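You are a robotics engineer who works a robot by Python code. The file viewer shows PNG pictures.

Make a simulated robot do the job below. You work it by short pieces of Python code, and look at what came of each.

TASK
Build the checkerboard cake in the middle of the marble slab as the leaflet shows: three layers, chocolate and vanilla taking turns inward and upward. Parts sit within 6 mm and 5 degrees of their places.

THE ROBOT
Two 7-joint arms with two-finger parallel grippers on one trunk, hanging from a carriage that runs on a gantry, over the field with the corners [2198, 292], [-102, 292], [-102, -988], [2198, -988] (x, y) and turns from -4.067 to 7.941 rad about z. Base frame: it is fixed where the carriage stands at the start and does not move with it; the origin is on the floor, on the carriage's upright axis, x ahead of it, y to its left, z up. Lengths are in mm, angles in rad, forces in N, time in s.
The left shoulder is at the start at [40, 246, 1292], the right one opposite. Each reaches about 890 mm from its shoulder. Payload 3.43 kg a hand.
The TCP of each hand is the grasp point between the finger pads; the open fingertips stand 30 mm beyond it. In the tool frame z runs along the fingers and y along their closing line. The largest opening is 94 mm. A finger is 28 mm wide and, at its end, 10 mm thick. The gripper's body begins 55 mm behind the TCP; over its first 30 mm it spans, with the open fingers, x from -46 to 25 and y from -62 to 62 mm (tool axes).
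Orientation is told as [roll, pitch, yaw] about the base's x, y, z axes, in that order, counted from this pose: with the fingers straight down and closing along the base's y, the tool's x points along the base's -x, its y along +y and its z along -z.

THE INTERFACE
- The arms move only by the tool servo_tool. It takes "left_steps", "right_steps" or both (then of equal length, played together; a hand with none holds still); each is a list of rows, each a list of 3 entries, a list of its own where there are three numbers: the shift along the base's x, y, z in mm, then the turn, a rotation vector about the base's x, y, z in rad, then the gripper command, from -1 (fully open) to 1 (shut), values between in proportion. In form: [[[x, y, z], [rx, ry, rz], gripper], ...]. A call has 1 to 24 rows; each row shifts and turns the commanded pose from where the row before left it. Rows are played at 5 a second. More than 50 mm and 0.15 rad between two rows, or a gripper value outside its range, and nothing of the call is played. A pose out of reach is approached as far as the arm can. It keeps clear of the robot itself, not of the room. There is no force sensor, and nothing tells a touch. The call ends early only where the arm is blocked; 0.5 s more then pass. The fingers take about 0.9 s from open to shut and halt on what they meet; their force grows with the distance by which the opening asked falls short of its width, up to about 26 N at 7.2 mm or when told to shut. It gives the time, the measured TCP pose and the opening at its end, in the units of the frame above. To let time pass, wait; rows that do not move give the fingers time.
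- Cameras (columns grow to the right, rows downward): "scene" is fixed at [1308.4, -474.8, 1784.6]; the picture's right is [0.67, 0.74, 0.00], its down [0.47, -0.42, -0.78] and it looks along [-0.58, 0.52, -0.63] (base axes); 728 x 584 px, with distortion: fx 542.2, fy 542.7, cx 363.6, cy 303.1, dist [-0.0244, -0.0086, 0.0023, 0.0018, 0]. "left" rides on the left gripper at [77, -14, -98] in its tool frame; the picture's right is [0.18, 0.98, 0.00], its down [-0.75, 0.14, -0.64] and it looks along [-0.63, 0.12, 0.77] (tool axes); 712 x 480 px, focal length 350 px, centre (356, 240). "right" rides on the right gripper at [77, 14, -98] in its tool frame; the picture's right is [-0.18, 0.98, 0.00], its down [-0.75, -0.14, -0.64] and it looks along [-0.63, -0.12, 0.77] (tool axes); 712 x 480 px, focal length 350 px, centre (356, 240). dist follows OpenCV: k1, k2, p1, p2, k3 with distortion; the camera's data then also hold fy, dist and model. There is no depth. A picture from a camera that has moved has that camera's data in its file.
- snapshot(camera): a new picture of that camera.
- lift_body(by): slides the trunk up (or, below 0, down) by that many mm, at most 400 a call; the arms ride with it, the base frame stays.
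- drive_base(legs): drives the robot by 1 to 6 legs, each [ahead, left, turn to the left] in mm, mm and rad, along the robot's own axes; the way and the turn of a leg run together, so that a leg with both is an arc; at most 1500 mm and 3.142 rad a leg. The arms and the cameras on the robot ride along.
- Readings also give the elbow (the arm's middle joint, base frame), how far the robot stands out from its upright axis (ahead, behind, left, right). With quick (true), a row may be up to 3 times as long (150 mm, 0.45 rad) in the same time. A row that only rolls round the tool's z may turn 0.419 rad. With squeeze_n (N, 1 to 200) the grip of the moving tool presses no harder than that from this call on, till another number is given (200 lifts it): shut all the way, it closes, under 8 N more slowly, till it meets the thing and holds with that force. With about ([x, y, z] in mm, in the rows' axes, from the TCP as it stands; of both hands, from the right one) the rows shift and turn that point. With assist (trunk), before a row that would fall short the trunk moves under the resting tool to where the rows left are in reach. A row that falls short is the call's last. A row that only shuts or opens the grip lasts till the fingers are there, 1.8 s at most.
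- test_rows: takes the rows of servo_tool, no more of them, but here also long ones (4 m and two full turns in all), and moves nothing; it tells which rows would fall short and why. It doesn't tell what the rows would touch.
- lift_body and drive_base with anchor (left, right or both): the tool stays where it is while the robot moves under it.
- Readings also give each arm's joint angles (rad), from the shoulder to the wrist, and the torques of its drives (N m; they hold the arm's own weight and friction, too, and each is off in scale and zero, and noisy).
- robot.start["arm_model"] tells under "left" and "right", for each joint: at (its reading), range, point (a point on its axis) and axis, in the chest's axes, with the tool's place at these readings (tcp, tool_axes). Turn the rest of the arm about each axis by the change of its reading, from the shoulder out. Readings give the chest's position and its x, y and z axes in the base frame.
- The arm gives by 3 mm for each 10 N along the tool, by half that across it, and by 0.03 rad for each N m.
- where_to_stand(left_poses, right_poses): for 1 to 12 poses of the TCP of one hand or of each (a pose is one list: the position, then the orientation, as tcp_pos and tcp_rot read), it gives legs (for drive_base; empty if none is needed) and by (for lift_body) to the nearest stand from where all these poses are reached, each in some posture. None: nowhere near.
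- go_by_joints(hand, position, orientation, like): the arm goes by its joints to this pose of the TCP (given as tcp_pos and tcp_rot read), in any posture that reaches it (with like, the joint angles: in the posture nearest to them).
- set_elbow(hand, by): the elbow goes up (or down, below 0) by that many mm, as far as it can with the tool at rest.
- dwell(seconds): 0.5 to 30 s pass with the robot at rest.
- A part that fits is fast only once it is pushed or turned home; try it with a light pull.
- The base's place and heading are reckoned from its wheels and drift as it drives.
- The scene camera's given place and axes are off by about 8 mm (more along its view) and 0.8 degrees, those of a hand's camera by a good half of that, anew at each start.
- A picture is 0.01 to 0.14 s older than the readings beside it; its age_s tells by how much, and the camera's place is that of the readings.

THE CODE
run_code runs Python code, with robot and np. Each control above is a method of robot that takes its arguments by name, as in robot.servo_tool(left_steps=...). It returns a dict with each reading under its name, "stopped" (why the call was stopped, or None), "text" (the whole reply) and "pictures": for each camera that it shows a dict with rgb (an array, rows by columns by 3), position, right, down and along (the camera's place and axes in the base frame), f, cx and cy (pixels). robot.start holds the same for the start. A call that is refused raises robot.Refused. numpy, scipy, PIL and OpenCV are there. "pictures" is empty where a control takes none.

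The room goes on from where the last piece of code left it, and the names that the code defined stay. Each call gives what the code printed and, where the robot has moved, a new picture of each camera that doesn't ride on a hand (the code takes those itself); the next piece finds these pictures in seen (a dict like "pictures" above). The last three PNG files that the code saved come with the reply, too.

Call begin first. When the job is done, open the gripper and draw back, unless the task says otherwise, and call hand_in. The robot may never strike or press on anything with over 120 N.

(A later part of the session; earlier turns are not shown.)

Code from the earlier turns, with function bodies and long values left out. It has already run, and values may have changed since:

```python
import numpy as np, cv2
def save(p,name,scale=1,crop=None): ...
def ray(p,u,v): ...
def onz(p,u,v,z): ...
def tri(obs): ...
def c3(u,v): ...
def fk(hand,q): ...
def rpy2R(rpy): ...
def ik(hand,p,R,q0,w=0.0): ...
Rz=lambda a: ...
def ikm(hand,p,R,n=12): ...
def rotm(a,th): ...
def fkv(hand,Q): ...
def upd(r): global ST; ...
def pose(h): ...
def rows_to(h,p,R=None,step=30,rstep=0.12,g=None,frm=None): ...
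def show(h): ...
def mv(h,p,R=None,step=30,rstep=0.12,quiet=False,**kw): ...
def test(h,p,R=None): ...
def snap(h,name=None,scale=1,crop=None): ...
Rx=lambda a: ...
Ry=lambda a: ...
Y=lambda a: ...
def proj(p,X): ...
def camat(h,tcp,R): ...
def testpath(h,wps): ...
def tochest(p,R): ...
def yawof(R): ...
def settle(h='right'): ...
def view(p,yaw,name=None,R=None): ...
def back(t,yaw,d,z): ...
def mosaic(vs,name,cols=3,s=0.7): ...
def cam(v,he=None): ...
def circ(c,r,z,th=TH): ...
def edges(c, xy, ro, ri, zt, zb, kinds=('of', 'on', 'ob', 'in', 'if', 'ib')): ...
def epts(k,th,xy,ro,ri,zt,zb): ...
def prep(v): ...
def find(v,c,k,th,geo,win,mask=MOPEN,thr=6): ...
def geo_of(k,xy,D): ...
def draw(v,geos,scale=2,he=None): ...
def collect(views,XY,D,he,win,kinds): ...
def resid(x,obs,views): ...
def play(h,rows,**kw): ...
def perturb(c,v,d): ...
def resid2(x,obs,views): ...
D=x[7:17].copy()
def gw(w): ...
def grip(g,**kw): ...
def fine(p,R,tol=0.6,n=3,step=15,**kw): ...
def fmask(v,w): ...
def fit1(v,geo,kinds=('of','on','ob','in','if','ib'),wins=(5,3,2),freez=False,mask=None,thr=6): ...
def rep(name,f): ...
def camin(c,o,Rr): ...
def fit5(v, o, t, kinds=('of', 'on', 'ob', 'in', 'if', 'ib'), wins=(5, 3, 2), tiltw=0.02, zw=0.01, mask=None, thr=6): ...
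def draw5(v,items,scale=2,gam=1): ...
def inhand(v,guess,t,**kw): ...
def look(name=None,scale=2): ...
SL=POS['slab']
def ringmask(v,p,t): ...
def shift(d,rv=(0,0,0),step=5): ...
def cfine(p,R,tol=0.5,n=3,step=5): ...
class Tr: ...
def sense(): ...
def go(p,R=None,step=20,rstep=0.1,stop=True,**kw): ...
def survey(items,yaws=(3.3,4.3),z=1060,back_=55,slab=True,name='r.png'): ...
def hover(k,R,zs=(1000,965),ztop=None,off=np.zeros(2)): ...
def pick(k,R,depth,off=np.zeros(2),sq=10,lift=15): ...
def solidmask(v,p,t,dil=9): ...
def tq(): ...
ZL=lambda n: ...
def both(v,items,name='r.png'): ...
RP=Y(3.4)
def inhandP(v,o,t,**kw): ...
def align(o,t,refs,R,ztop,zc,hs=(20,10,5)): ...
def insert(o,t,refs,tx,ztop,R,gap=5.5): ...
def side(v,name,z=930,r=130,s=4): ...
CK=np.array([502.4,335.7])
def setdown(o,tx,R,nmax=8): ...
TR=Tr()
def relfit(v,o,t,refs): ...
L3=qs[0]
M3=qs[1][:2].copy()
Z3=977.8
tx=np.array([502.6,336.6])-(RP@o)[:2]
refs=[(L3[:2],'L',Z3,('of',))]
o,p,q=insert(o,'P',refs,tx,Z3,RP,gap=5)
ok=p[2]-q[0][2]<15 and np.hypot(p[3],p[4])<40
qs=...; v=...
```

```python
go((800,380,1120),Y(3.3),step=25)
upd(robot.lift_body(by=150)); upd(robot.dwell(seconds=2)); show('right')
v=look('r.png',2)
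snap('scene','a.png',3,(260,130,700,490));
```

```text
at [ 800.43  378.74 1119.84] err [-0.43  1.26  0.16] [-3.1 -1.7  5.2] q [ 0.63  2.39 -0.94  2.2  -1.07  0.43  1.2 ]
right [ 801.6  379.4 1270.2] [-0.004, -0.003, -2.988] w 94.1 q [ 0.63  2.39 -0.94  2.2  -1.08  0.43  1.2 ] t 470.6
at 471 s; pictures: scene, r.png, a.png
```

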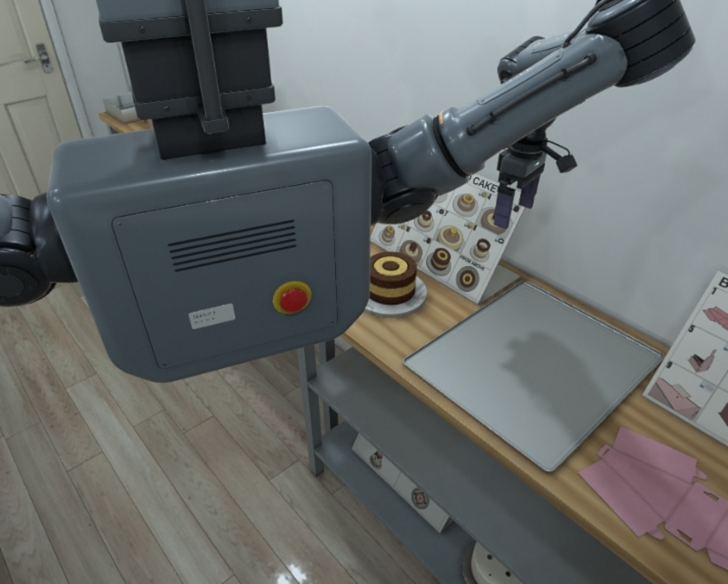

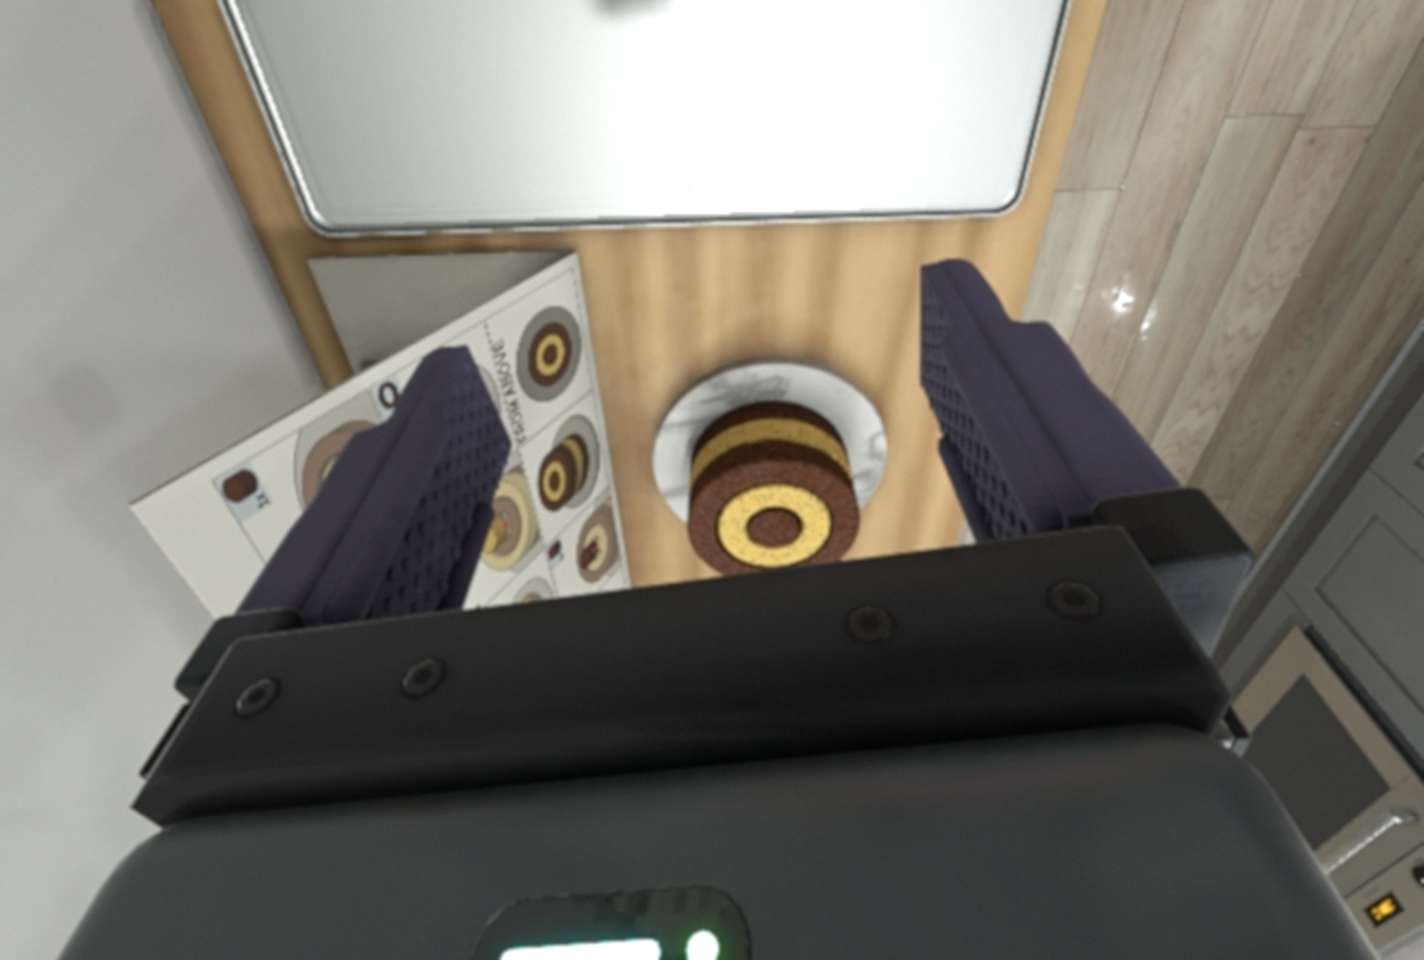

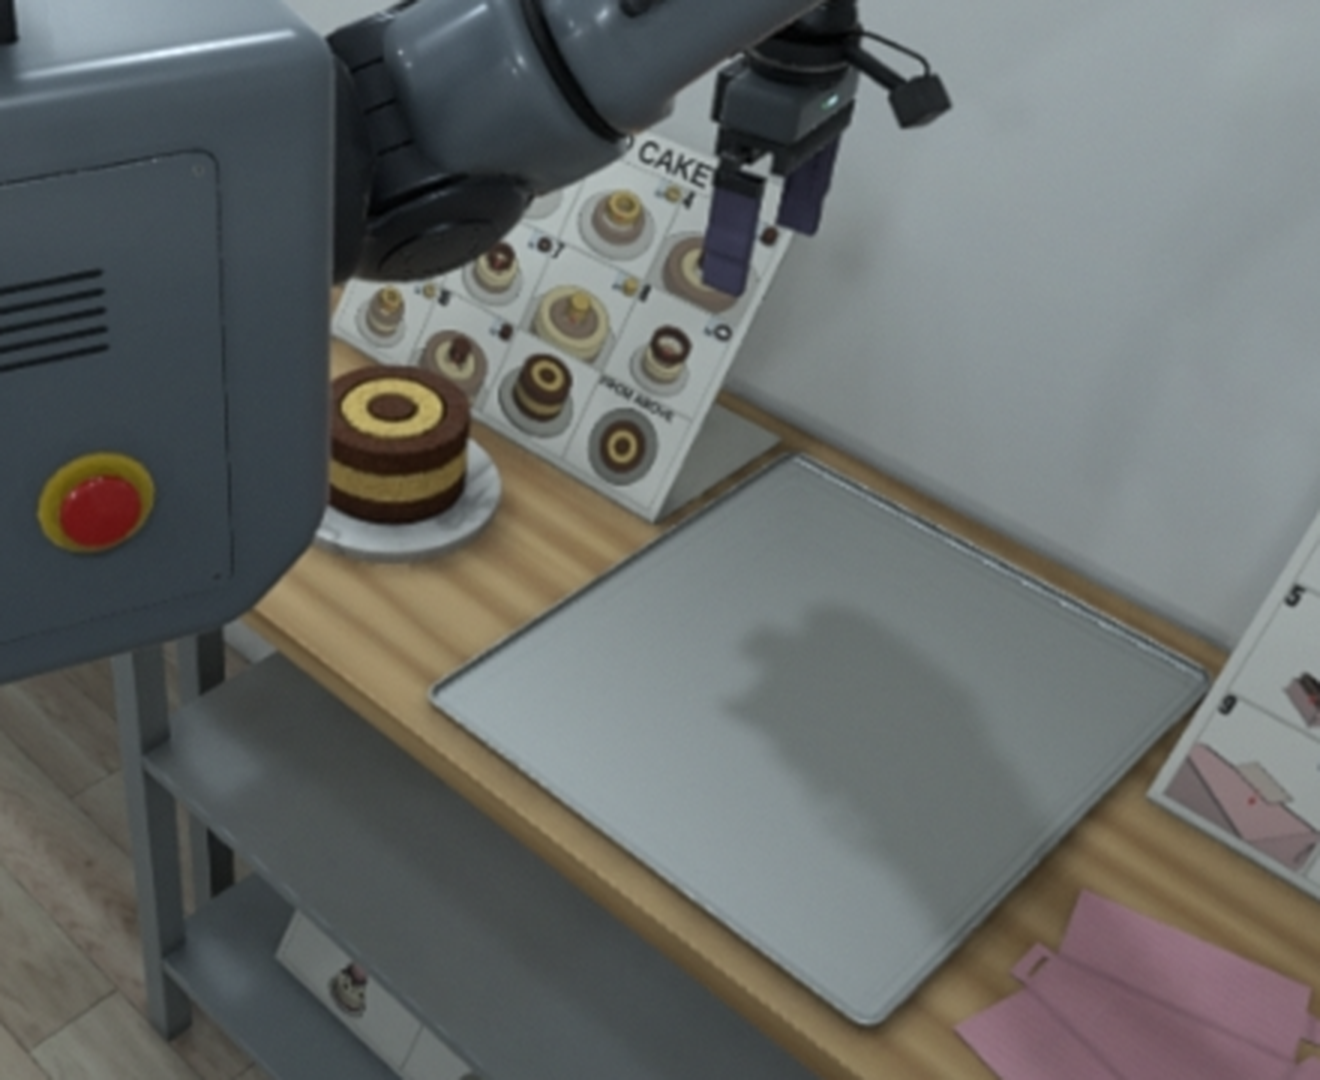

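Request:
hand_in()

```text
Handed in.
```

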